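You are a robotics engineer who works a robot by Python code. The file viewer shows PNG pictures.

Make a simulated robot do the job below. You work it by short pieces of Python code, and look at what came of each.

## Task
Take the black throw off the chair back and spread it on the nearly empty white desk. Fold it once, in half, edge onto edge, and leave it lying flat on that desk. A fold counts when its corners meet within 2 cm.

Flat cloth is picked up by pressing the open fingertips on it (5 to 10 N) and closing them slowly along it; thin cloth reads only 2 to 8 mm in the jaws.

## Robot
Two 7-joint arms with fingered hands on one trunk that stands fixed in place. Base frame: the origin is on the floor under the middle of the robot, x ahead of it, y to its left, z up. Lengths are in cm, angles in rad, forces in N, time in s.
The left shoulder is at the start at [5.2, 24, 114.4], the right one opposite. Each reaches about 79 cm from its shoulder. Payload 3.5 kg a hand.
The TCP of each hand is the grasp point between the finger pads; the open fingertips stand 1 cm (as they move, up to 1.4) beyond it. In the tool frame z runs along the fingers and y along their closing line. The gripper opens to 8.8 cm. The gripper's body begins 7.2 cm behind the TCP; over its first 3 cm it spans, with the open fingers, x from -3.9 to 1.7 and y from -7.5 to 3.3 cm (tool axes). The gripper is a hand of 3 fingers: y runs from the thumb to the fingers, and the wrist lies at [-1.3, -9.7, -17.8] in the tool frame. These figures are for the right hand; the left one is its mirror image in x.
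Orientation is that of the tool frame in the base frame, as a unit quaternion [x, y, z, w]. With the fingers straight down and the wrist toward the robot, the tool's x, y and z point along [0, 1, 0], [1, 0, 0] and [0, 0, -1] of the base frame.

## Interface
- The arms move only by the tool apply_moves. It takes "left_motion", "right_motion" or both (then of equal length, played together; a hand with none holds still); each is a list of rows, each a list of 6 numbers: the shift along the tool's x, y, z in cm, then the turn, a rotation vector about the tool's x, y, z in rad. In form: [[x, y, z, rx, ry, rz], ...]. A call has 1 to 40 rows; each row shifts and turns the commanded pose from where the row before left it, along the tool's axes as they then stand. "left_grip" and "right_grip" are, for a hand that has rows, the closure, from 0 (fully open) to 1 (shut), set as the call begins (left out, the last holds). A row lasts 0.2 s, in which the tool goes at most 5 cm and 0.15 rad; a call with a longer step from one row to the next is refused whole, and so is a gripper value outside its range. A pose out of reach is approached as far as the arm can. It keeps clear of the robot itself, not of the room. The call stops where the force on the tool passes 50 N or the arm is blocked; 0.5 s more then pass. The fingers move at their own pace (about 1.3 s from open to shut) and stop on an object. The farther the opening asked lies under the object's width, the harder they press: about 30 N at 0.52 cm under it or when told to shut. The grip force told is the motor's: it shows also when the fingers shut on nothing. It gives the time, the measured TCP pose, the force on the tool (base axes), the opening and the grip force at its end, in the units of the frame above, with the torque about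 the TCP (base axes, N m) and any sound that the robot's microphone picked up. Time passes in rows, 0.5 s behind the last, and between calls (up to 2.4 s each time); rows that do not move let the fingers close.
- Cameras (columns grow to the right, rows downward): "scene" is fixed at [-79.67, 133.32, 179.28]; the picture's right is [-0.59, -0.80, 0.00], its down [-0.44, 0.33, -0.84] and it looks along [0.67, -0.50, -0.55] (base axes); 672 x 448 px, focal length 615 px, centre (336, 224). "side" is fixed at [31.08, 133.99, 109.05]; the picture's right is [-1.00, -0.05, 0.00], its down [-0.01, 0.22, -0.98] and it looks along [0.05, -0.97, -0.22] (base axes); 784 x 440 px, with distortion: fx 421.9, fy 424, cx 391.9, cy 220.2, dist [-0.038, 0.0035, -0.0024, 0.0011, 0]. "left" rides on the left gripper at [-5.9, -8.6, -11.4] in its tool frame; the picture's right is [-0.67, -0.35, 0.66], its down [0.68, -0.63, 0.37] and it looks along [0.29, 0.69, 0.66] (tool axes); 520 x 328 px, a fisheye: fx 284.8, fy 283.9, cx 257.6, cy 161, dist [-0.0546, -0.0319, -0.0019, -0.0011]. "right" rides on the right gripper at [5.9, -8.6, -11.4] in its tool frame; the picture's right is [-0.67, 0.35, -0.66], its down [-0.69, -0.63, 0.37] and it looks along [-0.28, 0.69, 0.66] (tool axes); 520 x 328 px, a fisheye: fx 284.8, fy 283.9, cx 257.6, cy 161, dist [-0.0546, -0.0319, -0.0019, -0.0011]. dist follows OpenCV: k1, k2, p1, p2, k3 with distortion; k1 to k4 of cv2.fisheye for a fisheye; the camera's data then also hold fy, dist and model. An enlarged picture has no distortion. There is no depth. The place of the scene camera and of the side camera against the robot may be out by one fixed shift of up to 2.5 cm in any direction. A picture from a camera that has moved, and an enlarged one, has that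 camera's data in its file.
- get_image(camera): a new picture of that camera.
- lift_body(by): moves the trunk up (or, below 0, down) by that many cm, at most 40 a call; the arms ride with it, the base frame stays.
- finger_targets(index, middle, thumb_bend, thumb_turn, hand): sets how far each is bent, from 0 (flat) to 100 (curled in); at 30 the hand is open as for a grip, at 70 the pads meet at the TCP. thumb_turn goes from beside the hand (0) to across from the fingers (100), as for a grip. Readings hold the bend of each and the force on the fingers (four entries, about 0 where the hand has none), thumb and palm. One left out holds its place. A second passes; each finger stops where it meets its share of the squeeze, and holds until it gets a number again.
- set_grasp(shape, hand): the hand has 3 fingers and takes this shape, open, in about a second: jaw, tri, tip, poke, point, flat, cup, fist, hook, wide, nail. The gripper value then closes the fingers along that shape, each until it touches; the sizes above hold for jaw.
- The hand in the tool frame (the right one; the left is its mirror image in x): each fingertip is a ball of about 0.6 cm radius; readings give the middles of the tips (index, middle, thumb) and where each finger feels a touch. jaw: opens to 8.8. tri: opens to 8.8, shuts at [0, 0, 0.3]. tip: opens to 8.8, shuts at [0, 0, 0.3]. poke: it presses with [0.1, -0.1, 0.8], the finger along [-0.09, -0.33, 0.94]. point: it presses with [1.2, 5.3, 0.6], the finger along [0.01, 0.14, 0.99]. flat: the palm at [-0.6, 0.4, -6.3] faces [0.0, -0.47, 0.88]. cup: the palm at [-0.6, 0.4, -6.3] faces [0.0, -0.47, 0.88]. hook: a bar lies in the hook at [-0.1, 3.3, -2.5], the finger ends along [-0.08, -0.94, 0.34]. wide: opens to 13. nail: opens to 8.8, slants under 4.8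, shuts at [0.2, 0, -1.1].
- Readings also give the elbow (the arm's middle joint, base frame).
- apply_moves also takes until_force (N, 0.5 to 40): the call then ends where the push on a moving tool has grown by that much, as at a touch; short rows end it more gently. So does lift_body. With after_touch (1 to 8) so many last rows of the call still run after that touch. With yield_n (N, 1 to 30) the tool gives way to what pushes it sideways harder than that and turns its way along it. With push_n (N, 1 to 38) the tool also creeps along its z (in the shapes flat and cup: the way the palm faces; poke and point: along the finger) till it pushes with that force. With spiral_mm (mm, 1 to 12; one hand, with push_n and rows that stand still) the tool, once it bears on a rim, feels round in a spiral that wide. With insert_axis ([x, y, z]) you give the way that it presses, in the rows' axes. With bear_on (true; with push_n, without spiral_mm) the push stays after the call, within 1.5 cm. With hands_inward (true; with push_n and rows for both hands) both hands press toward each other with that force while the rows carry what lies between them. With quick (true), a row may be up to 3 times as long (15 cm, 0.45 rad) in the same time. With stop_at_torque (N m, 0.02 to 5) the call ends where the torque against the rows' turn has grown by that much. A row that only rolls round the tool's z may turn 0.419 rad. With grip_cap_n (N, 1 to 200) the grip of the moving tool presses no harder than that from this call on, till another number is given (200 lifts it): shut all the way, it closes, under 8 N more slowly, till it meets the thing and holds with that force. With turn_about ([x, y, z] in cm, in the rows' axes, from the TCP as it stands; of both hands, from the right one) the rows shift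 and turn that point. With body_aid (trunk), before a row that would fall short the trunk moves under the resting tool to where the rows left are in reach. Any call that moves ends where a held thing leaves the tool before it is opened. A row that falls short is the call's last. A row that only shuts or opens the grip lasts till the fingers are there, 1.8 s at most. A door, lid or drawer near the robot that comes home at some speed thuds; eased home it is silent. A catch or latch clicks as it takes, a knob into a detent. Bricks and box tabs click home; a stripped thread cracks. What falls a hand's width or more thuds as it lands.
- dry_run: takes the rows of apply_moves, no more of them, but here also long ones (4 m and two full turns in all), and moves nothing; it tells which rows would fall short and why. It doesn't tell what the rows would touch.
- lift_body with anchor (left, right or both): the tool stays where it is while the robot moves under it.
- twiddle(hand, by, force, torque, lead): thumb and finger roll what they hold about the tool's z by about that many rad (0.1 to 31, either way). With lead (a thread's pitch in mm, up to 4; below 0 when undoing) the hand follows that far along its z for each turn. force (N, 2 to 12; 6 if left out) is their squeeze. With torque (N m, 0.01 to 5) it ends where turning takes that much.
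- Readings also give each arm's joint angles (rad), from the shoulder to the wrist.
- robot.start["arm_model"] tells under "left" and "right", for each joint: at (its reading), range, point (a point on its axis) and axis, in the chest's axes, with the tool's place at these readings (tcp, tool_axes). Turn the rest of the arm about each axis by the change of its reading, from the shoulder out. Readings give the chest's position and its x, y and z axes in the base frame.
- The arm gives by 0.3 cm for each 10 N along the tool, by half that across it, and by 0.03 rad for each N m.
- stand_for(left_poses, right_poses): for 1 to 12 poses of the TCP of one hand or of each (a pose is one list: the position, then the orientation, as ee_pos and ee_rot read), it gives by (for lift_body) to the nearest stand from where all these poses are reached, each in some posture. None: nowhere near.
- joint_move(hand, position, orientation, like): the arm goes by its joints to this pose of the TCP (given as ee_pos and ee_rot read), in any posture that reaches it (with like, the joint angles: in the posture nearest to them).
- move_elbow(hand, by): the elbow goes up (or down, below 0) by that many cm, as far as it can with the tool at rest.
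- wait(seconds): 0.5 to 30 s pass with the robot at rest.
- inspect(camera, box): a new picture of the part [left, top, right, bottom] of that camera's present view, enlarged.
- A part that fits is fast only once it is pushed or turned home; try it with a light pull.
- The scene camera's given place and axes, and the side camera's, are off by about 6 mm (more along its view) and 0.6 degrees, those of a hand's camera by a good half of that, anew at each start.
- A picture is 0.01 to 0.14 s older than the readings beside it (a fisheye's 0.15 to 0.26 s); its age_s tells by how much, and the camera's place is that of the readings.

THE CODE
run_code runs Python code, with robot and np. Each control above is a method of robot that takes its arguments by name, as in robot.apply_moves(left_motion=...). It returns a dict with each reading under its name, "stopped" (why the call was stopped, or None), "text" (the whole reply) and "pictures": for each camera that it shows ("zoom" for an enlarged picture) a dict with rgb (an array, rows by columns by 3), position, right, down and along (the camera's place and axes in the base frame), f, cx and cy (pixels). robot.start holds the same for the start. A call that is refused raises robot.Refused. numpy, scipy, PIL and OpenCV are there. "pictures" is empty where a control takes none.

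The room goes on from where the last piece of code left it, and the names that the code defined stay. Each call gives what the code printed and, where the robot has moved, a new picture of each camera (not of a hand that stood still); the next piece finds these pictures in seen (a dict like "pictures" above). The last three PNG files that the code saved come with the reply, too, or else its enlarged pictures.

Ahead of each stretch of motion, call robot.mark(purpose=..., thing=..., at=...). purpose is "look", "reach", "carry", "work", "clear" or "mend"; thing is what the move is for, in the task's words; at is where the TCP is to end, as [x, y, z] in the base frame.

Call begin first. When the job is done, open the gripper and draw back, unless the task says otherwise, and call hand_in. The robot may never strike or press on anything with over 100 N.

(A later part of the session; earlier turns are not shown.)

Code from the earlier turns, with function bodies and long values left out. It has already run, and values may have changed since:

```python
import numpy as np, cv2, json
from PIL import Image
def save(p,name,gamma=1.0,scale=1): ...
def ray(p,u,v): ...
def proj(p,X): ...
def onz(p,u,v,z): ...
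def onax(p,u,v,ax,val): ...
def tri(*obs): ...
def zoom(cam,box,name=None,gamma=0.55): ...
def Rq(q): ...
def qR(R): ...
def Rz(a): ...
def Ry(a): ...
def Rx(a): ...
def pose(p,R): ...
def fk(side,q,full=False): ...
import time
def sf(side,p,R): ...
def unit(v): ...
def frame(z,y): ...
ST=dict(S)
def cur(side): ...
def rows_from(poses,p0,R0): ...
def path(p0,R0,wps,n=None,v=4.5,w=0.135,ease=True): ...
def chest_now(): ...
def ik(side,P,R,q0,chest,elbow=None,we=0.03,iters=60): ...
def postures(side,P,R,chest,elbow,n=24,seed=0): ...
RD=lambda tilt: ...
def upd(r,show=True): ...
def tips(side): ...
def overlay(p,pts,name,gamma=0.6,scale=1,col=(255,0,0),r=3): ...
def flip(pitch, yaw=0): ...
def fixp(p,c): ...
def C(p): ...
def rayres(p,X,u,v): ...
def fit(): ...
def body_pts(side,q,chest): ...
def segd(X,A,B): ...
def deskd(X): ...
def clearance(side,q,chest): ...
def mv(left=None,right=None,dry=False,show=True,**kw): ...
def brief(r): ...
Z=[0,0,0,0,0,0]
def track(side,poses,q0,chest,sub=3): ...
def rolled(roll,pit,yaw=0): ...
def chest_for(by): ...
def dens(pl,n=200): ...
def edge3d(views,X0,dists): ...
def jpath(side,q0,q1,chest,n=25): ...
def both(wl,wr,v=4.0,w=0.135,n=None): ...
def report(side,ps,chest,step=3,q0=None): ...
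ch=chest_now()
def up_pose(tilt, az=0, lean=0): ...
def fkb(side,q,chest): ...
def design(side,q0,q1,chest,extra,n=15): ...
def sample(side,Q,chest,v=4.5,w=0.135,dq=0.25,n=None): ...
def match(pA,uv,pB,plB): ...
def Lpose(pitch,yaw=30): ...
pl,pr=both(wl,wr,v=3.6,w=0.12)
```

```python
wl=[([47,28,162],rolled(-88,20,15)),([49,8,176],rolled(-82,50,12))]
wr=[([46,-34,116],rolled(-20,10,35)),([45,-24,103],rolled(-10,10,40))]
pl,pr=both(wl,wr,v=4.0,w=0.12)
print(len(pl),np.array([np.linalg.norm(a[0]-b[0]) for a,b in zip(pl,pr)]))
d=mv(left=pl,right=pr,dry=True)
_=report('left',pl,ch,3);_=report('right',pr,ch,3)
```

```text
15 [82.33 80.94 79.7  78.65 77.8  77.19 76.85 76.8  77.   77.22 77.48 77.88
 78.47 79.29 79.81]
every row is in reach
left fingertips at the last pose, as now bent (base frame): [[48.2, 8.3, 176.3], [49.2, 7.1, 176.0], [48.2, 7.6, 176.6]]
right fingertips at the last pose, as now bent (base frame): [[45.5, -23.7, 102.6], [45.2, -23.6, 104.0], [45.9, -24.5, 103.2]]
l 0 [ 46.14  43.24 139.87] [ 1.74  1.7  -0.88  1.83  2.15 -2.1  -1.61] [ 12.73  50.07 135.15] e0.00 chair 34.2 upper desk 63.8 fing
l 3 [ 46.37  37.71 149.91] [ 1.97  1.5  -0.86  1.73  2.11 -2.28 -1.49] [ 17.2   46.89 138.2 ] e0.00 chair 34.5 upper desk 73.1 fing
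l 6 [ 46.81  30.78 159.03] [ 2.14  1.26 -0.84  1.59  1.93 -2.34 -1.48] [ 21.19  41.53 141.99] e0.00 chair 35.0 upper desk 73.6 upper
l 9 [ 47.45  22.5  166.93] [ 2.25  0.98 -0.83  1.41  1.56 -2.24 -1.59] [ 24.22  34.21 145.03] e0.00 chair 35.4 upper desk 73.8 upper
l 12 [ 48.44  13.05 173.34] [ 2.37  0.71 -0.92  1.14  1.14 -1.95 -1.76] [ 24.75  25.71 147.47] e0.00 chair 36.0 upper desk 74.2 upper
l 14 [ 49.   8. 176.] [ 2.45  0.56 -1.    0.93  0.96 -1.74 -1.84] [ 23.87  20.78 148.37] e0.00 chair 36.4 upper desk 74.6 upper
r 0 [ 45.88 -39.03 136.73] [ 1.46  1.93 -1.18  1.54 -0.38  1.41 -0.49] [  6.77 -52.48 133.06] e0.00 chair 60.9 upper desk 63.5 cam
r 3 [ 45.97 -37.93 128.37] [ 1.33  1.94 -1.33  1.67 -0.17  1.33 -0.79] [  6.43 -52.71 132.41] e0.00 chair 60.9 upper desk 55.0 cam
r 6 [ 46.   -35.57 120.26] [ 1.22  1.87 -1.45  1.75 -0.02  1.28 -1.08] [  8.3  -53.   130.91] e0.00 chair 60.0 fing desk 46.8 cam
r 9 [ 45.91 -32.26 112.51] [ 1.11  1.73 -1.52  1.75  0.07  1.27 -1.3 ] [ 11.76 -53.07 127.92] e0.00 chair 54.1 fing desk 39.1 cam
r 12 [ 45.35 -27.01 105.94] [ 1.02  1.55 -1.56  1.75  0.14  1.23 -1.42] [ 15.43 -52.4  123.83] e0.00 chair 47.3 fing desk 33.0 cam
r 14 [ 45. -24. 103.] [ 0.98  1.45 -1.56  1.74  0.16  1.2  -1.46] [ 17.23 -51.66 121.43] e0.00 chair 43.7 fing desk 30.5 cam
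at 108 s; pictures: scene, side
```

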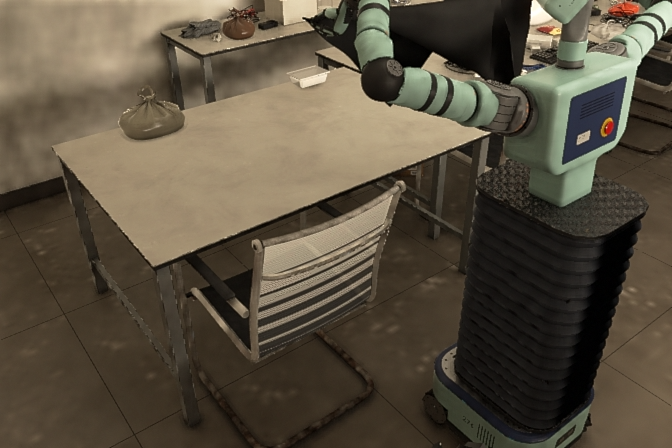

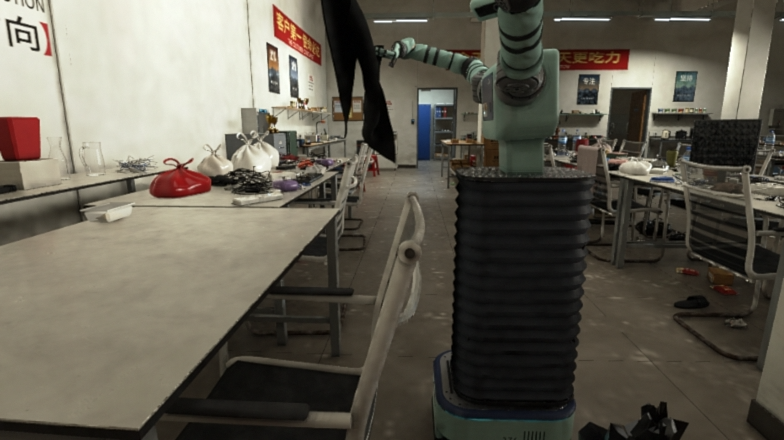

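```python
robot.mark(purpose='mend',thing='black throw',at=[49,8,176])
r=mv(left=pl,right=pr,show=False)
p,R=cur('right')
ps=[(p,R),(p,R)]+path(p,R,[(p+np.array([-5,-4,-3]),rolled(-5,5,35)),(np.array([38,-26,90]),rolled(0,-5,30))],v=3.5)
d=mv(right=ps,dry=True)
if 'fall short' not in d['text']:
    r=mv(right=ps,right_grip=0.1)
```

```text
every row is in reach
right fingertips at the last pose, as now bent (base frame): [[38.2, -25.9, 89.5], [38.4, -25.8, 90.9], [38.7, -26.8, 90.0]]
t 115.8 stopped None
left [48.48, 7.89, 175.88] [-0.247, 0.23, -0.54, 0.771] F [0.0, -0.7, -1.4] w 0.0 gf 30.1 ff [0.1, 0.1, 0.1, 0.0, 0.0, 0.0] 
    q [2.468, 0.578, -1.028, 0.963, 0.986, -1.766, -1.805] elbow [23.21, 21.8, 148.68]
right [38.05, -26.36, 89.9] [-0.192, 0.712, 0.175, 0.653] F [0.0, 0.3, -0.4] w 7.87 gf 0.1 ff [0.0, 0.1, 0.0, 0.0, 0.0, 0.0] 
    q [0.803, 1.395, -1.759, 1.756, 0.37, 1.154, -1.6] elbow [15.54, -51.59, 117.89]
{"right joints allow a turn about the tool's z of": [5.061, -0.873]}
chest [-0.67, -0.29, 122.14] [-29.5, 16.0]
at 116 s; pictures: scene, right, left, side
```

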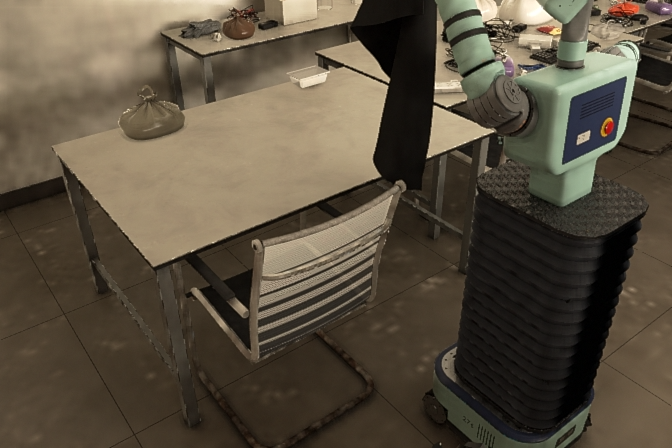

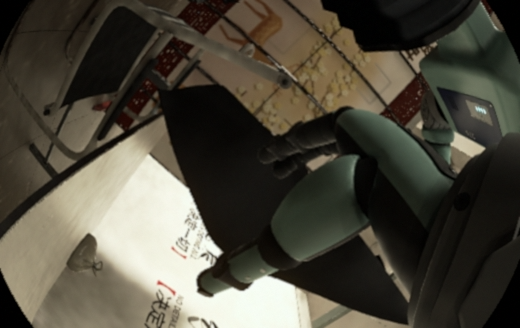

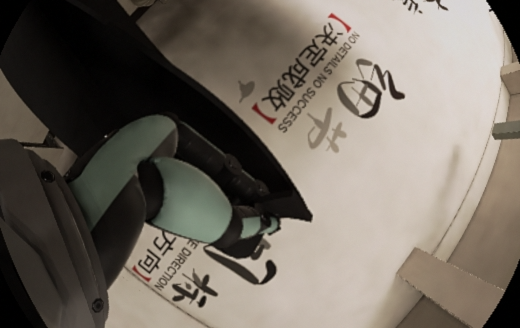

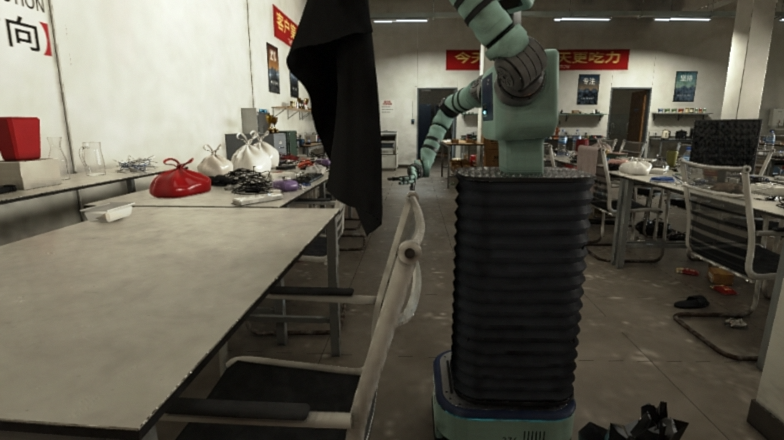

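```python
k4=zoom('left',[170,130,330,290],'a.png',gamma=0.35)
k2=zoom('side',[290,110,430,245],'b.png',gamma=0.35)
k3=zoom('right',[120,50,320,250],'c.png',gamma=0.3)
k1=zoom('scene',[360,100,460,205])
```

```text
at 119 s; pictures: a.png, b.png, c.png
```

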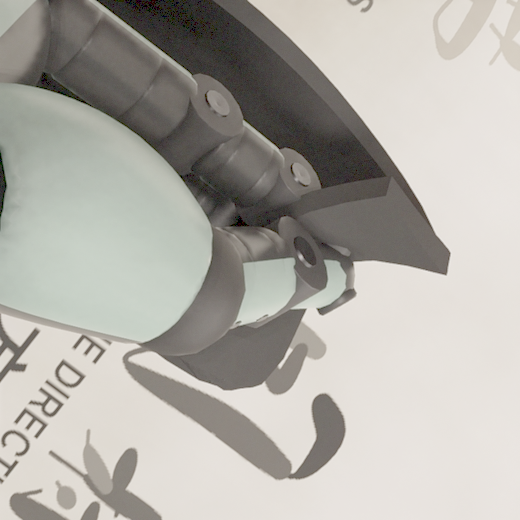

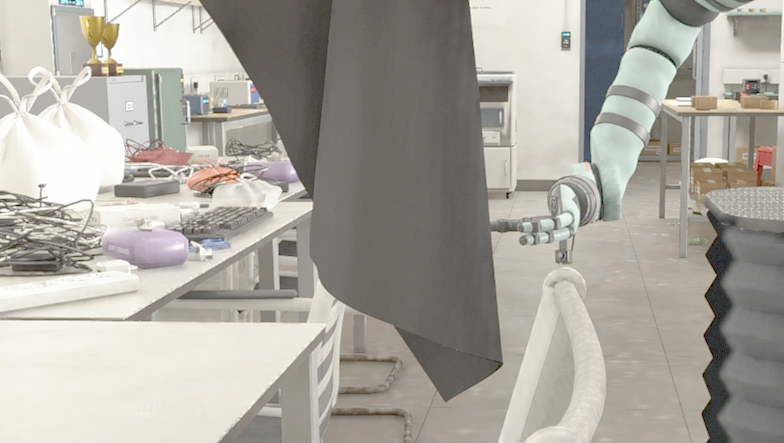

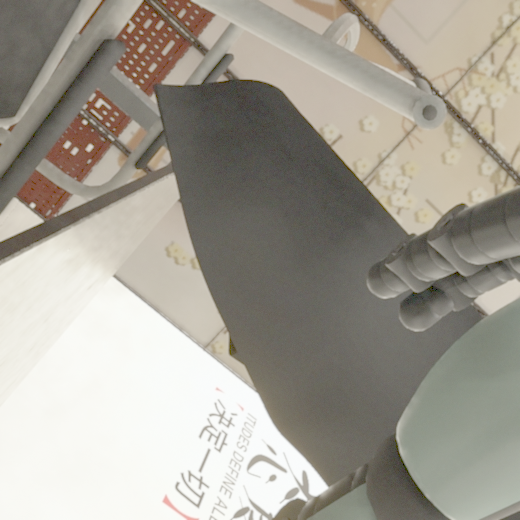

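```python
def intool(side,p,u,v,ytool=-0.4):
    P,R=cur(side); o,d=ray(p,u,v); o=R.T@(o-P); d=R.T@d; return o+d*(ytool-o[1])/d[1]
print('at grasp: corner',intool('left',k4,428,160),'E2',intool('left',k4,300,185),'short',intool('left',k4,465,260),intool('left',k4,470,400))
print('now: corner',intool('left',k4,388,178),'E2',intool('left',k4,295,207),'short',intool('left',k4,447,258))
print(ST['left_fingertips'])
print('RR',tri((C(k2),446,402),(k3,157,86)))
RR_=tri((C(k2),446,402),(k3,157,86))[0]
print('short'); es=edge3d([(C(k2),[(446,402),(475,385),(501,366)]),(k3,[(157,86),(195,85),(235,80),(262,81),(282,91)])],RR_,[5,9])
print('long'); el=edge3d([(C(k2),[(446,402),(420,365),(395,328)]),(k3,[(157,86),(165,135),(178,190),(200,265),(230,335)])],RR_,[5,9])
```

```text
at grasp: corner [-2.83 -0.4  -0.13] E2 [-1.34 -0.4  -1.98] short [-1.34 -0.4   3.25] [ 2.44 -0.4   8.91]
now: corner [-2.17 -0.4  -0.53] E2 [-0.92 -0.4  -1.67] short [-1.21 -0.4   2.72]
[[-0.46, -0.22, 0.22], [0.99, 0.18, 0.28], [0.05, -0.72, 0.28]]
RR (array([42.14,  1.42, 76.41]), [0.48, 0.48])
short
5 [-0.45  0.78  0.43] az 120 [0.01 0.01]
9 [-0.43  0.8   0.43] az 118 [0. 0.]
long
5 [ 0.59 -0.22  0.78] az -21 [0.   0.01]
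9 [ 0.58 -0.18  0.8 ] az -17 [0.14 0.03]
at 119 s; pictures: none, as the robot has not moved
```

```python
def gpose(az,pit,naz):
    z=np.array([np.cos(np.radians(pit))*np.cos(np.radians(az)),np.cos(np.radians(pit))*np.sin(np.radians(az)),np.sin(np.radians(pit))])
    n=np.array([np.cos(np.radians(naz)),np.sin(np.radians(naz)),0]); return frame(z,n),np.degrees(np.arcsin(z@n))
for az,pit,naz,G_ in ((25,30,66,[44,1.5,80]),(20,20,66,[44,1.5,80]),(25,35,50,[42.7,1.6,79.8])):
    Rr,mis=gpose(az,pit,naz); G_=np.array(G_); print('mismatch',mis)
    ps=path(*cur('right'),[(G_-7*Rr[:,2]+[0,-1,0],Rr),(G_,Rr)])
    d=mv(right=ps,dry=True); _=report('right',ps,ch,3)
ps=path(*cur('left'),[([48.5,9.5,176.3],rolled(-82,55,30))]); d=mv(left=ps,dry=True); _=report('left',ps,ch,3)
```

```text
mismatch 40.8134031251801
every row is in reach
right fingertips at the last pose, as now bent (base frame): [[43.9, 5.7, 77.8], [43.1, 6.1, 78.9], [44.8, -2.4, 82.1]]
r 0 [ 38.05 -24.83  88.35] [ 0.77  1.32 -1.74  1.72  0.41  1.13 -1.67] [ 16.28 -51.29 115.7 ] e0.00 chair 42.0 fing desk 28.2 thumb
r 3 [ 38.11 -14.59  80.23] [ 0.56  0.91 -1.58  1.49  0.54  1.02 -2.14] [ 16.8  -45.02 104.  ] e0.00 chair 32.4 fing desk 25.4 thumb
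r 6 [38.39 -4.13 76.6 ] [ 0.44  0.48 -1.43  1.11  0.45  1.07 -2.56] [ 15.28 -34.66  95.87] e0.00 chair 22.0 fing desk 25.3 thumb
r 9 [44.   1.5 80. ] [ 0.54  0.34 -1.36  1.02  0.49  0.96 -2.58] [ 18.46 -30.18  96.05] e0.00 chair 17.8 fing desk 20.7 fing
mismatch 40.75042294971721
every row is in reach
right fingertips at the last pose, as now bent (base frame): [[43.5, 5.9, 78.3], [42.9, 6.1, 79.6], [45.2, -2.6, 81.5]]
r 0 [ 38.02 -24.82  88.62] [ 0.77  1.33 -1.74  1.73  0.41  1.12 -1.66] [ 16.24 -51.38 115.99] e0.00 chair 42.0 fing desk 28.4 thumb
r 3 [ 37.88 -14.94  81.8 ] [ 0.59  0.98 -1.6   1.6   0.6   0.97 -2.04] [ 17.07 -46.34 105.86] e0.00 chair 32.8 fing desk 25.9 thumb
r 6 [37.82 -3.77 77.73] [ 0.44  0.55 -1.44  1.3   0.61  0.93 -2.44] [ 15.18 -36.78  96.77] e0.00 chair 21.5 fing desk 25.7 thumb
r 9 [44.   1.5 80. ] [ 0.55  0.39 -1.38  1.15  0.66  0.86 -2.43] [ 18.62 -31.69  96.53] e0.00 chair 17.6 fing desk 20.8 thumb
mismatch 47.93659356729305
every row is in reach
right fingertips at the last pose, as now bent (base frame): [[43.9, 5.1, 76.8], [43.0, 5.8, 77.6], [42.2, -1.7, 82.9]]
r 0 [ 37.98 -25.09  88.19] [ 0.76  1.33 -1.74  1.72  0.41  1.12 -1.68] [ 16.16 -51.35 115.74] e0.00 chair 42.3 fing desk 28.3 thumb
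r 3 [ 37.65 -16.37  79.56] [ 0.52  0.95 -1.55  1.52  0.59  0.95 -2.23] [ 15.62 -46.01 104.37] e0.00 chair 34.2 fing desk 26.0 thumb
r 6 [37.52 -8.24 76.19] [ 0.36  0.61 -1.37  1.3   0.59  0.89 -2.71] [ 12.89 -38.6   96.81] e0.00 chair 26.2 fing desk 26.5 fing
r 9 [38.05 -0.88 76.19] [ 0.26  0.29 -1.14  1.05  0.35  0.9  -3.  ] [ 10.4  -30.1   92.93] e0.02 chair 19.3 fing desk 24.7 fing
r 11 [42.7  1.6 79.8] [ 0.34  0.27 -1.09  1.11  0.43  0.73 -2.96] [ 12.96 -29.3   93.49] e0.00 chair 18.3 fing desk 20.4 fing
every row is in reach
left fingertips at the last pose, as now bent (base frame): [[48.2, 9.9, 176.7], [49.4, 8.9, 176.4], [48.2, 9.2, 177.0]]
l 0 [ 48.48   8.16 175.95] [ 2.46  0.56 -1.05  0.94  0.96 -1.78 -1.79] [ 23.62  20.65 148.57] e0.00 chair 36.5 upper desk 74.7 upper
l 3 [ 48.5   9.5 176.3] [ 2.5   0.45 -1.17  0.73  0.83 -1.84 -1.75] [ 23.2   16.97 148.31] e0.00 chair 36.6 upper desk 74.8 upper
at 122 s; pictures: scene, side
```

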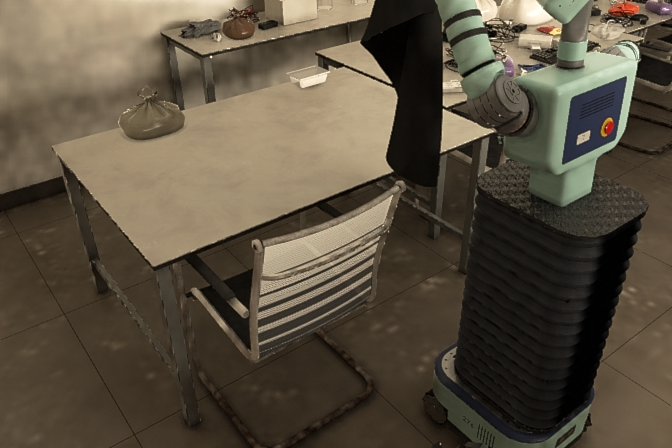

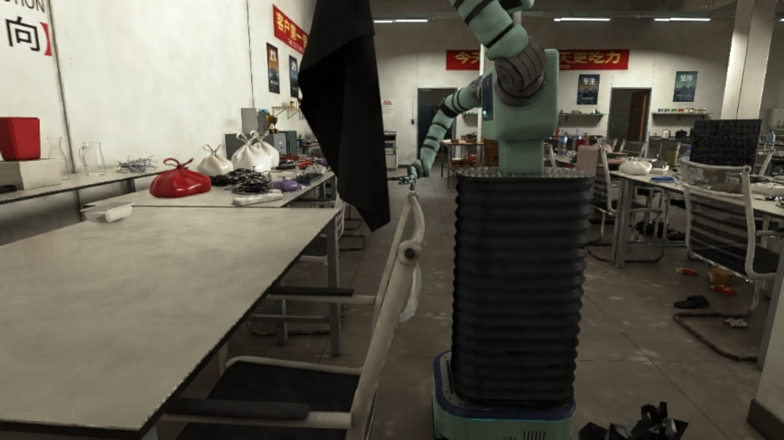

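```python
k2=zoom('side',[310,130,430,245],'b.png',gamma=0.35)
k3=zoom('right',[120,30,320,230],'c.png',gamma=0.3)
```

```text
at 125 s; pictures: b.png, c.png
```

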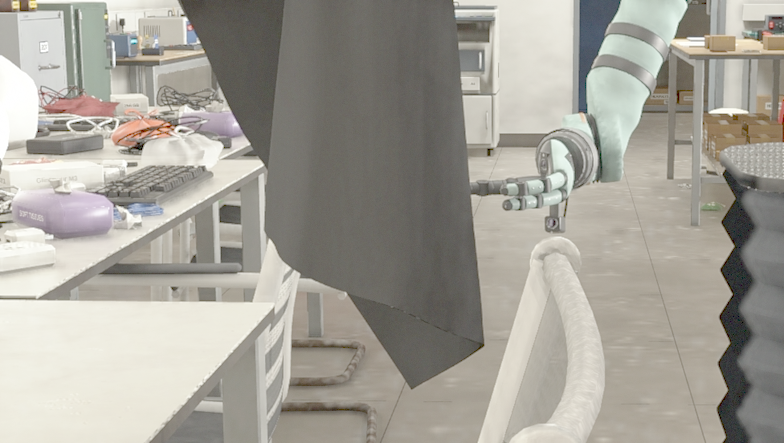

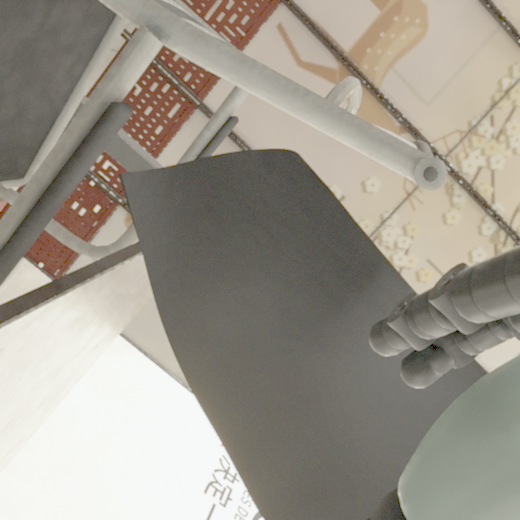

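```python
RR_,res=tri((C(k2),412,389),(k3,121,173)); print(RR_,res)
print('short'); es=edge3d([(C(k2),[(412,389),(450,367),(484,346)]),(k3,[(121,173),(170,167),(215,157),(260,150),(295,152)])],RR_,[4,8,11])
print('long'); el=edge3d([(C(k2),[(412,389),(380,342),(346,292)]),(k3,[(121,173),(131,215),(145,262),(165,325),(192,390)])],RR_,[4,8])
```

```text
[43.38 -3.05 76.15] [0.09, 0.09]
short
4 [-0.62  0.61  0.49] az 135 [0.   0.01]
8 [-0.68  0.51  0.52] az 143 [0.01 0.01]
11 [-0.59  0.64  0.49] az 133 [0.01 0.01]
long
4 [ 0.57 -0.14  0.81] az -14 [0.02 0.03]
8 [ 0.57 -0.1   0.82] az -10 [0.02 0.01]
at 125 s; pictures: none, as the robot has not moved
```

```python
nn=unit([0.56,0.78,-0.26]); zz=unit([0.866*np.cos(np.radians(20)),0.866*np.sin(np.radians(20)),0.5]); Rr=frame(zz,nn)
G_=np.array([43.25,-1.65,80.05])-0.3*zz
ps=path(*cur('right'),[(G_-8*zz+[0,-2.5,0],Rr),(G_-4*zz,Rr),(G_,Rr)],v=3.3)
d=mv(right=ps,dry=True)
if 'fall short' not in d['text']:
    robot.mark(purpose='reach',thing='black throw',at=[float(a) for a in G_])
    r=mv(right=ps,right_grip=0.15,show=False)
    r=upd(robot.apply_moves(right_motion=[Z],right_grip=1.0),False); brief(r); print(r['right_fingertips'])
    k3=zoom('right',[170,130,350,310],'a.png',gamma=0.3)
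```

```text
every row is in reach
right fingertips at the last pose, as now bent (base frame): [[44.1, 1.6, 76.8], [43.3, 2.4, 77.6], [42.6, -5.0, 83.1]]
t 133.6 stopped None
left [48.48, 8.15, 175.9] [-0.247, 0.229, -0.541, 0.771] F [0.7, -0.4, -2.0] w 0.0 gf 30.4 ff [0.0, 0.1, 0.0, 0.0, 0.0, 0.0] 
    q [2.47, 0.574, -1.03, 0.956, 0.984, -1.763, -1.808] elbow [23.24, 21.06, 148.42]
right [42.95, -1.57, 79.94] [-0.283, 0.413, -0.216, 0.838] F [0.0, 0.0, -0.3] w 0.2 gf 0.0 ff [0.1, 0.0, 0.0, 0.0, 0.1, 0.1] 
    q [0.159, 0.283, -0.838, 1.292, 0.201, 0.497, -2.709] elbow [8.03, -30.0, 92.64]
{'left_mean force': [0.26, -0.01, -2.27], 'right_mean force': [0.22, -0.13, 0.08], "right joints allow a turn about the tool's z of": [1.047, -0.524]}
chest [-0.67, -0.02, 121.9] [-29.5, 16.0]
[[0.49, 0.64, 0.35], [-0.85, 0.52, 0.39], [0.06, -1.19, 0.26]]
at 134 s; pictures: scene, right, side, a.png
```

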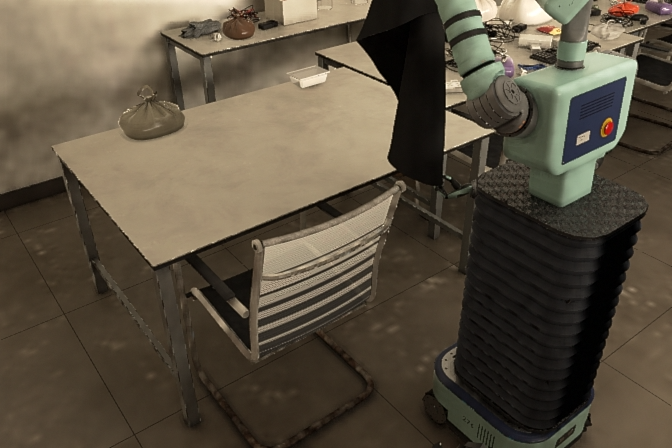

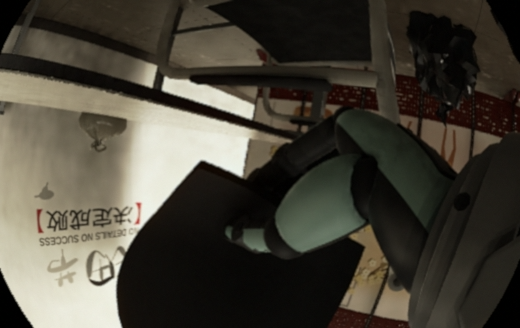

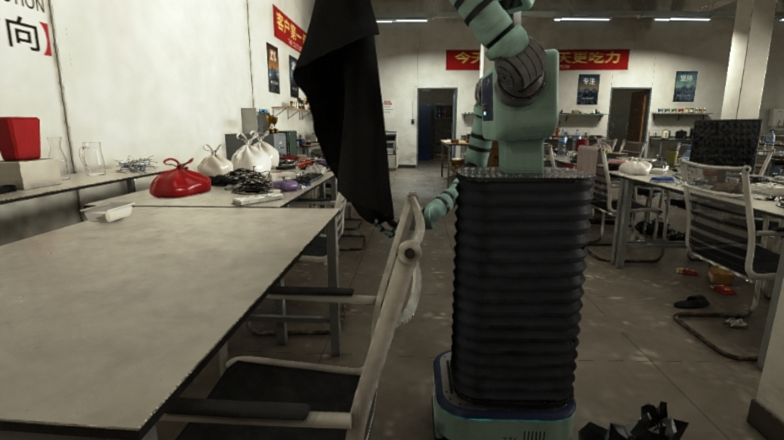

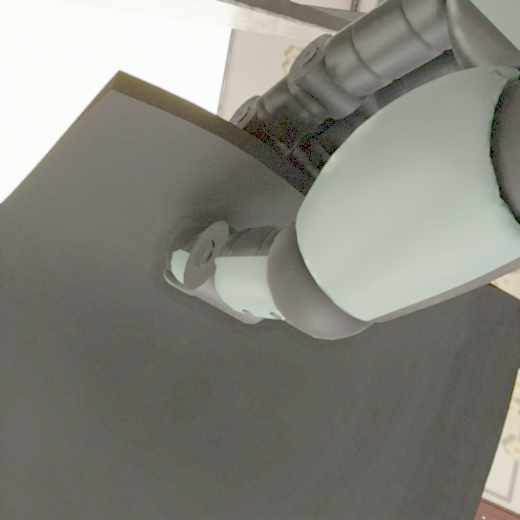

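```python
print('corner',intool('right',k3,120,72),'edge a',intool('right',k3,0,205),'edge b',intool('right',k3,305,190))
wl=[([49,27,165],rolled(-85,30,10)),([48,48,140],Lpose(-10,10))]
wr=[([47,-24,92],rolled(-45,20,25)),([48,-42,115],rolled(-55,10,25)),([48,-45,140],rolled(-65,10,22))]
pl,pr=both(wl,wr,v=4.0,w=0.12)
print(len(pl),np.array([np.linalg.norm(a[0]-b[0]) for a,b in zip(pl,pr)]))
d=mv(left=pl,right=pr,dry=True)
_=report('left',pl,ch,4);_=report('right',pr,ch,3)
```

```text
corner [ 3.99 -0.4  -1.15] edge a [ 2.95 -0.4   6.25] edge b [-0.01 -0.4  -2.42]
22 [95.84 94.4  93.11 91.96 90.97 90.14 89.45 88.94 88.64 88.54 88.63 88.85
 89.12 89.33 89.28 89.19 89.37 89.79 90.45 91.32 92.39 93.  ]
every row is in reach
left fingertips at the last pose, as now bent (base frame): [[48.0, 48.3, 140.2], [48.5, 46.7, 139.8], [48.1, 47.7, 140.7]]
right fingertips at the last pose, as now bent (base frame): [[48.5, -45.1, 139.7], [48.0, -43.8, 140.4], [48.2, -45.3, 141.2]]
l 0 [ 48.54   9.35 175.39] [ 2.43  0.63 -1.01  1.03  1.01 -1.79 -1.79] [ 24.02  22.8  148.33] e0.00 chair 36.3 upper desk 74.5 upper
l 4 [ 48.88  18.65 170.71] [ 2.29  0.9  -0.89  1.33  1.27 -1.97 -1.76] [ 24.72  31.69 145.82] e0.00 chair 35.5 upper desk 73.9 upper
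l 8 [ 49.    27.23 164.81] [ 2.14  1.15 -0.8   1.52  1.54 -2.03 -1.76] [ 23.1   39.22 142.42] e0.00 chair 34.9 upper desk 73.4 upper
l 12 [ 48.89  34.91 157.77] [ 1.92  1.42 -0.73  1.69  1.68 -1.92 -1.8 ] [ 19.31  45.77 138.08] e0.00 chair 34.2 upper desk 72.9 upper
l 16 [ 48.58  41.65 149.83] [ 1.64  1.69 -0.67  1.8   1.76 -1.65 -1.93] [ 12.79  50.22 134.69] e0.00 chair 34.0 upper desk 72.5 fing
l 20 [ 48.08  47.36 141.13] [ 1.38  1.98 -0.75  1.87  1.83 -1.23 -2.15] [  4.97  51.29 134.56] e0.00 chair 34.6 upper desk 64.1 fing
l 21 [ 48.  48. 140.] [ 1.36  2.01 -0.78  1.88  1.83 -1.17 -2.18] [  4.22  51.23 134.69] e0.00 chair 34.7 upper desk 63.0 fing
r 0 [43.34 -3.36 80.54] [ 0.17  0.34 -0.84  1.33  0.22  0.47 -2.67] [  8.37 -32.05  92.97] e0.00 chair 23.2 fing desk 20.0 fing
r 3 [ 45.5  -13.72  85.16] [ 0.23  0.73 -0.87  1.59  0.34  0.41 -2.4 ] [ 10.03 -42.42  98.44] e0.00 chair 34.0 fing desk 19.9 fing
r 6 [ 46.94 -23.29  91.43] [ 0.34  1.14 -0.95  1.73  0.39  0.51 -2.14] [ 11.73 -50.1  108.14] e0.00 chair 43.5 fing desk 22.5 fing
r 9 [ 47.54 -31.9   99.11] [ 0.43  1.5  -0.98  1.82  0.38  0.59 -1.94] [ 10.58 -53.64 118.53] e0.00 chair 52.1 fing desk 27.6 fing
r 12 [ 47.91 -39.09 108.11] [ 0.57  1.8  -1.02  1.82  0.23  0.73 -1.66] [  8.26 -53.76 127.54] e0.00 chair 60.5 fing desk 34.7 fing
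r 15 [ 48.   -42.83 118.96] [ 0.7   2.01 -0.95  1.78 -0.02  0.84 -1.29] [  5.18 -52.34 133.37] e0.00 chair 61.1 upper desk 44.2 fing
r 18 [ 48.   -44.52 130.39] [ 0.73  2.11 -0.72  1.67 -0.28  0.97 -0.97] [  3.4  -51.05 136.19] e0.00 chair 61.3 upper desk 54.7 fing
r 21 [ 48. -45. 140.] [ 0.62  2.05 -0.28  1.47 -0.67  1.18 -0.67] [  4.75 -51.19 135.9 ] e0.00 chair 61.2 upper desk 63.7 fing
at 136 s; pictures: scene, side
```

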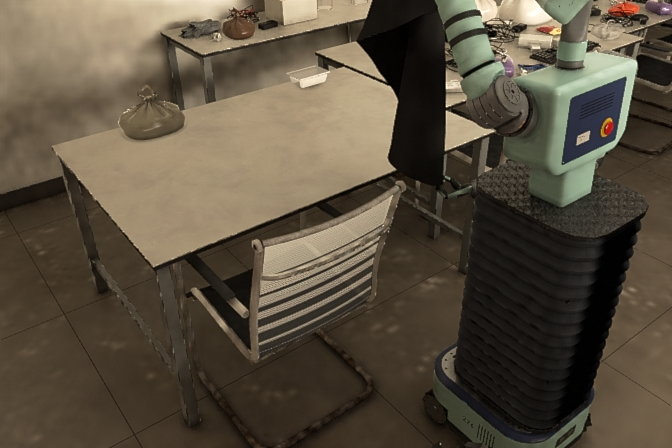

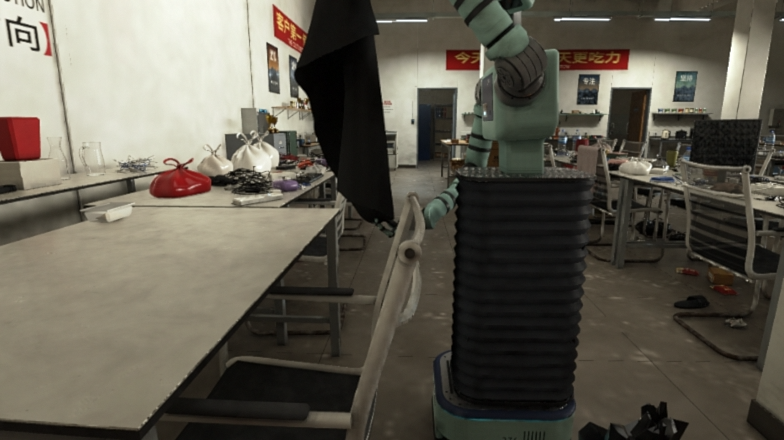

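```python
wl=[([49,27,164],rolled(-85,30,10)),([48,48,136],Lpose(-10,10))]
wr=[([47,-24,92],rolled(-45,20,25)),([48,-42,114],rolled(-55,10,25)),([48,-45,138],rolled(-65,10,22))]
pl,pr=both(wl,wr,v=4.0,w=0.12)
d=mv(left=pl,right=pr,dry=True)
if 'fall short' not in d['text']:
    robot.mark(purpose='carry',thing='black throw',at=[48,-45,138])
    r=mv(left=pl,right=pr,right_grip=1.0)
```

```text
every row is in reach
left fingertips at the last pose, as now bent (base frame): [[48.0, 48.3, 136.1], [48.4, 46.8, 135.8], [48.1, 47.7, 136.7]]
right fingertips at the last pose, as now bent (base frame): [[48.5, -45.1, 137.7], [48.0, -43.8, 138.3], [48.2, -45.4, 139.1]]
t 140.7 stopped None
left [47.96, 47.99, 135.76] [-0.5, 0.405, -0.5, 0.58] F [0.2, -1.2, -1.3] w 0.0 gf 30.3 ff [0.0, 0.0, 0.1, 0.0, 0.1, 0.1] 
    q [1.326, 2.077, -0.881, 1.993, 1.724, -1.011, -2.131] elbow [2.32, 51.37, 134.8]
right [48.01, -44.91, 138.21] [-0.442, 0.466, -0.28, 0.713] F [-0.3, 1.2, -0.8] w 0.01 gf 29.7 ff [0.1, 0.1, 0.1, 0.1, 0.1, 0.0] 
    q [0.536, 2.166, -0.38, 1.511, -0.398, 1.101, -0.846] elbow [3.58, -49.41, 138.25]
{"left joints allow a turn about the tool's z of": [2.618, -1.047], "right joints allow a turn about the tool's z of": [2.967, -1.047]}
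chest [-0.63, 0.01, 121.89] [-29.5, 16.0]
at 141 s; pictures: scene, right, left, side
```

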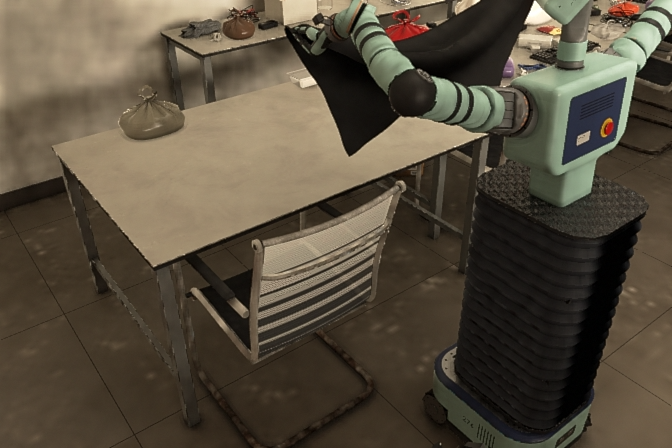

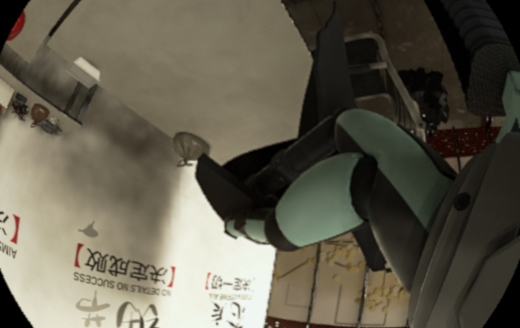

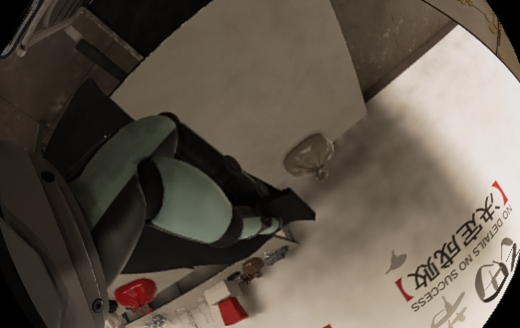

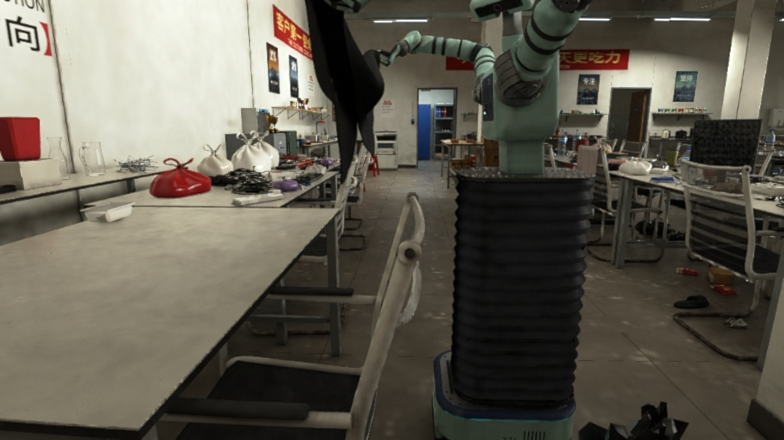

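```python
k1=zoom('scene',[280,0,545,170],'a.png',gamma=0.35)
k2=zoom('side',[290,0,420,195],'b.png',gamma=0.35)
k3=zoom('right',[180,0,400,250],'c.png',gamma=0.3)
k4=zoom('left',[170,130,330,290])
```

```text
at 143 s; pictures: a.png, b.png, c.png
```

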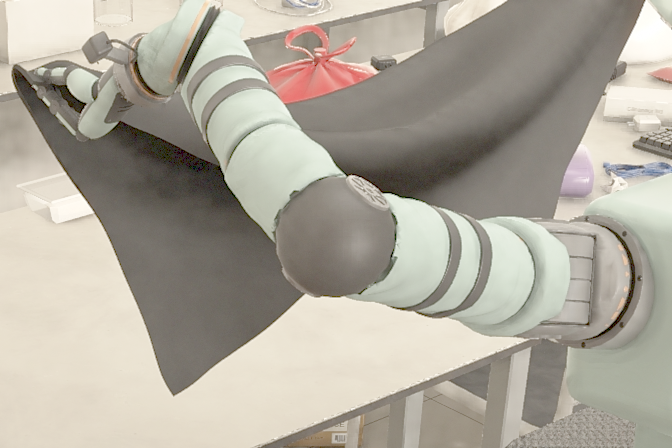

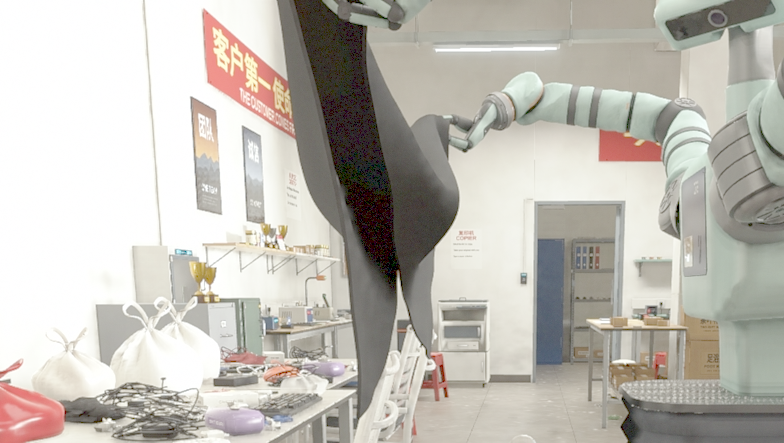

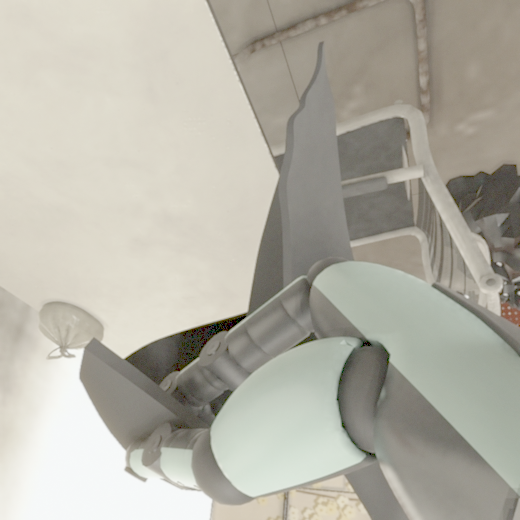

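```python
print('FR',tri((C(k1),174,395),(C(k2),358,428)),'RL',tri((C(k2),428,358),(k3,322,42)))
save(k4,'a.png',0.35)
XE,ZD=65.6,72.5
def sim2d(hand,T,Lc=47.5,N=24,Lg=5.0,mu=0.6,cd=1.0,damp=0.3,x0=None,dt=0.002,rec=0.1,top=None,width=None,clampdir=None):
    """hand(t)->(B,2); strip hanging from node 0. cd: air drag factor."""
    h=Lc/N; H0=hand(0.0); B=len(H0); g=981.
    ar=lambda a: np.broadcast_to(np.asarray(a,float),(B,))[:,None]
    Lg,mu,cd,damp=ar(Lg),ar(mu),ar(cd),ar(damp)
    X=np.stack([H0[:,0:1]+0*np.arange(N+1),H0[:,1:2]-h*np.arange(N+1)],2) if x0 is None else np.broadcast_to(x0,(B,N+1,2)).copy()
    V=np.zeros_like(X); m=np.ones(N+1) if width is None else np.array(width,float); wd=m.copy(); m=m.copy(); m[-1]*=0.5
    w=1/m; w[0]=0; out=[];thc=None
    gz=np.full(N+1,ZD+0.35)
    if top is not None: gz[:top]+=0.7
    ns=int(round(T/dt)); 
    for s in range(ns):
        E=X[:,1:]-X[:,:-1]; l=np.linalg.norm(E,axis=2,keepdims=True); t=E/l; nrm=np.stack([-t[...,1],t[...,0]],2)
        th=np.arctan2(t[:,:-1,0]*t[:,1:,1]-t[:,:-1,1]*t[:,1:,0],(t[:,:-1]*t[:,1:]).sum(2))
        M=g*Lg**3/h**2*(th+(0 if thc is None else 0.002*(th-thc)/dt))*wd[1:-1]; thc=th
        Mp=np.concatenate([np.zeros((B,1)),M,np.zeros((B,1))],1); Fe=((Mp[:,1:]-Mp[:,:-1])/h)[...,None]*nrm
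        F=np.zeros_like(X); F[:,1:]+=Fe; F[:,:-1]-=Fe
        nn=np.concatenate([nrm[:,:1],0.5*(nrm[:,1:]+nrm[:,:-1]),nrm[:,-1:]],1); vn=(V*nn).sum(2)
        A=F/m[None,:,None]-(cd*0.015*np.abs(vn)*vn)[...,None]*nn-damp[...,None]*V; A[...,1]-=g
        V=V+dt*A; Y=X+dt*V; Y[:,0]=hand((s+1)*dt)
        for it in range(2):
            E=Y[:,1:]-Y[:,:-1]; l=np.linalg.norm(E,axis=2); t=E/l[...,None]; c=l-h
            Am=np.zeros((B,N,N)); i=np.arange(N); Am[:,i,i]=w[:-1]+w[1:]+1e-4
            o=-w[1:-1]*(t[:,:-1]*t[:,1:]).sum(2); Am[:,i[:-1],i[1:]]=o; Am[:,i[1:],i[:-1]]=o
            lam=np.linalg.solve(Am,c[...,None])*t
            Y[:,:-1]+=w[None,:-1,None]*lam; Y[:,1:]-=w[None,1:,None]*lam
            # desk with a rounded edge
            rr=1.2; qx=np.minimum(Y[...,0]-(XE-0.35+rr),0); qz=np.maximum(Y[...,1]-(gz-rr),0); d=np.hypot(qx,qz)
            pen=np.where(d>1e-9,rr-d,rr+np.minimum((gz-rr)-Y[...,1],Y[...,0]-(XE-0.35+rr))); pen=np.maximum(pen,0); pen[:,0]=0
            n=np.where((d>1e-9)[...,None],np.stack([qx,qz],2)/np.maximum(d,1e-9)[...,None],np.array([0,1.]))
            Y+=pen[...,None]*n; D=Y-X; Dt=D-(D*n).sum(2,keepdims=True)*n; dl=np.linalg.norm(Dt,axis=2)
            Y-=Dt*np.minimum(1,mu*pen/np.maximum(dl,1e-9))[...,None]
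        V=(Y-X)/dt; X=Y
        if (s+1)%int(round(rec/dt))==0: out.append(X.copy())
    return np.array(out)
def handfn(W,tau=0.09,dt=0.002,T=None):
    """W: (B,rows+1,2) row ends 0.2 s apart; followed with a second-order lag"""
    W=np.array(W,float); n=W.shape[1]-1; T=T or 0.2*n+1.5; ts=np.arange(0,T+2*dt,dt)
    k=np.clip(ts/0.2,0,n); i=np.minimum(k.astype(int),n-1); a=(k-i)[None,:,None]; U=W[:,i]*(1-a)+W[:,i+1]*a
    from scipy.signal import lfilter
    al=dt/tau
    for _ in range(2): U=lfilter([al],[1,al-1],U-W[:,:1],axis=1)+W[:,:1]
    return lambda t: U[:,min(int(round(t/dt)),U.shape[1]-1)]
def draw(outs,name,every=2,sc_=5):
    ims=[]
    for o in outs:
        im=np.full((420,560,3),255,np.uint8); tp=lambda P:(int((P[0]-25)*sc_),int(410-(P[1]-55)*sc_))
        cv2.rectangle(im,tp((XE,ZD)),tp((163,ZD-2.5)),(150,150,150),-1); cv2.circle(im,tp((31.3,92)),10,(150,150,150),-1)
        for x in range(70,135,10): cv2.line(im,tp((x,ZD-2.5)),tp((x,ZD-4.5)),(0,0,0),1); cv2.putText(im,str(x),tp((x-2,ZD-8)),0,0.4,(0,0,0))
        for j in list(range(0,len(o),every))+[len(o)-1]:
            c=j/len(o); cv2.polylines(im,[np.array([tp(P) for P in o[j]])],False,(int(255*c),80,int(255*(1-c))),1 if j<len(o)-1 else 2)
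        ims.append(im)
    while len(ims)%2: ims.append(255+0*ims[0])
    Image.fromarray(np.vstack([np.hstack(ims[i:i+2]) for i in range(0,len(ims),2)])).save(name)
def line(*pts):
    W=[np.array(pts[0][:2],float)]
    for x,z,n in pts[1:]:
        a=W[-1]
        for i in range(n): W.append(a+(np.array([x,z])-a)*(i+1)/n)
    return np.array(W)
t0=time.time()
wdt=np.maximum(1-np.arange(21)/20,0.04)
Ws=[line((68,116),(68,116,1),(73,112.5,4),(80,103,5),(80,85,6)),line((68,116),(68,116,1),(71,112.5,4),(80,106,5),(80,85,6)),
    line((67,116),(67,116,1),(68,113,4),(78,108,5),(80,85,6)),line((62,108),(62,108,1),(74,109,4),(80,106,5),(80,85,6))]
o=sim2d(handfn(Ws),4.2,Lc=41,N=20,width=wdt,rec=0.2); print(time.time()-t0,o[-1,:,-1])
draw([o[:,i] for i in range(4)],'b.png')
```

```text
FR (array([49.08, 30.62, 95.55]), [0.47, 0.47]) RL (array([ 47.28, -30.54,  98.47]), [0.26, 0.26])
2.2633473873138428 [[65.19 72.79]
 [65.13 72.79]
 [64.18 72.75]
 [65.13 72.79]]
at 143 s; pictures: a.png, b.png
```

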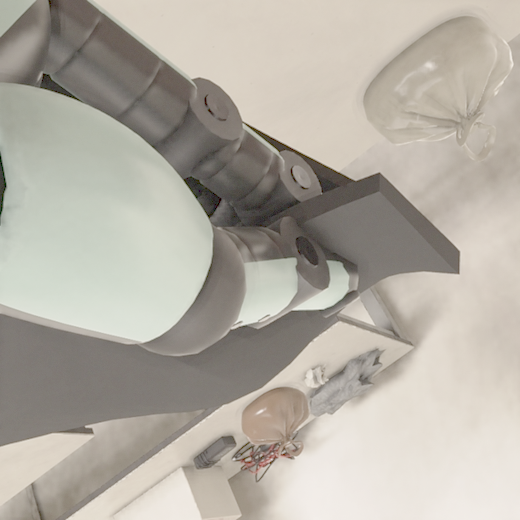

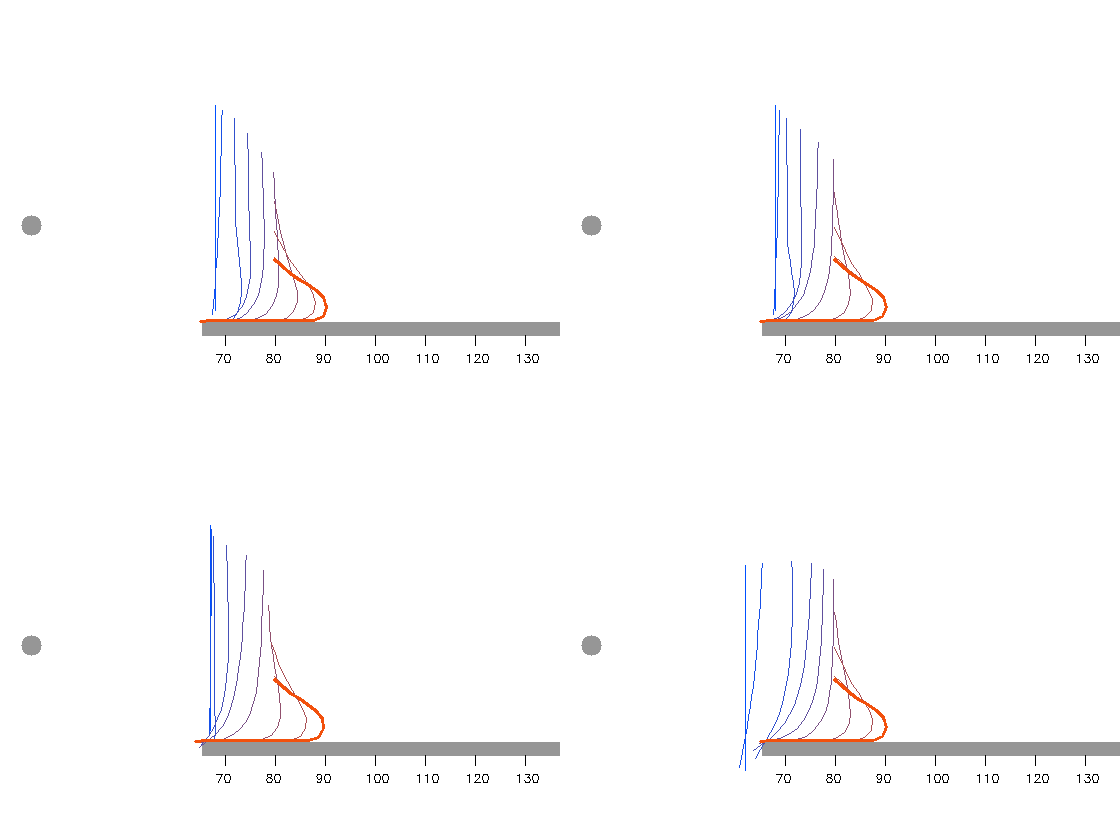

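```python
zs=[107,105,103,101,99]; par=[(5,0.6),(4,0.4),(6,0.4),(4,0.9),(6,0.9)]
Ws=[];Lg_=[];mu_=[]
for z in zs:
    for lg,m_ in par:
        Ws.append(line((55,z),(80,z,8),(81,84,7))); Lg_.append(lg); mu_.append(m_)
o=sim2d(handfn(Ws),4.0,Lc=41,N=20,width=wdt,rec=0.2,Lg=Lg_,mu=mu_)
for i,z in enumerate(zs): print(z,[tuple(o[-1,i*5+j,-1].round(1).tolist()) for j in range(5)],'heel',o[-1,i*5:i*5+5,:,0].max(1))
draw([o[:,i*5] for i in range(1,5)],'b.png')
```

```text
107 [(64.1, 72.7), (67.5, 72.8), (62.1, 72.6), (63.4, 72.3), (61.8, 72.3)] heel [90.45 92.16 89.37 90.06 89.18]
105 [(60.5, 71.8), (64.7, 72.7), (59.1, 71.3), (60.9, 70.9), (60.0, 72.1)] heel [88.33 90.82 87.59 88.47 88.13]
103 [(58.4, 69.8), (60.2, 69.0), (57.0, 69.3), (59.6, 68.7), (57.6, 69.6)] heel [86.92 87.54 85.99 87.21 86.46]
101 [(57.2, 67.5), (60.5, 65.1), (54.7, 66.9), (59.3, 65.6), (56.3, 66.5)] heel [85.54 86.24 84.16 85.75 84.87]
99 [(56.5, 64.4), (61.2, 62.1), (55.6, 61.0), (60.5, 62.3), (56.0, 63.5)] heel [84.12 84.6  82.14 84.51 83.5 ]
at 143 s; pictures: b.png
```

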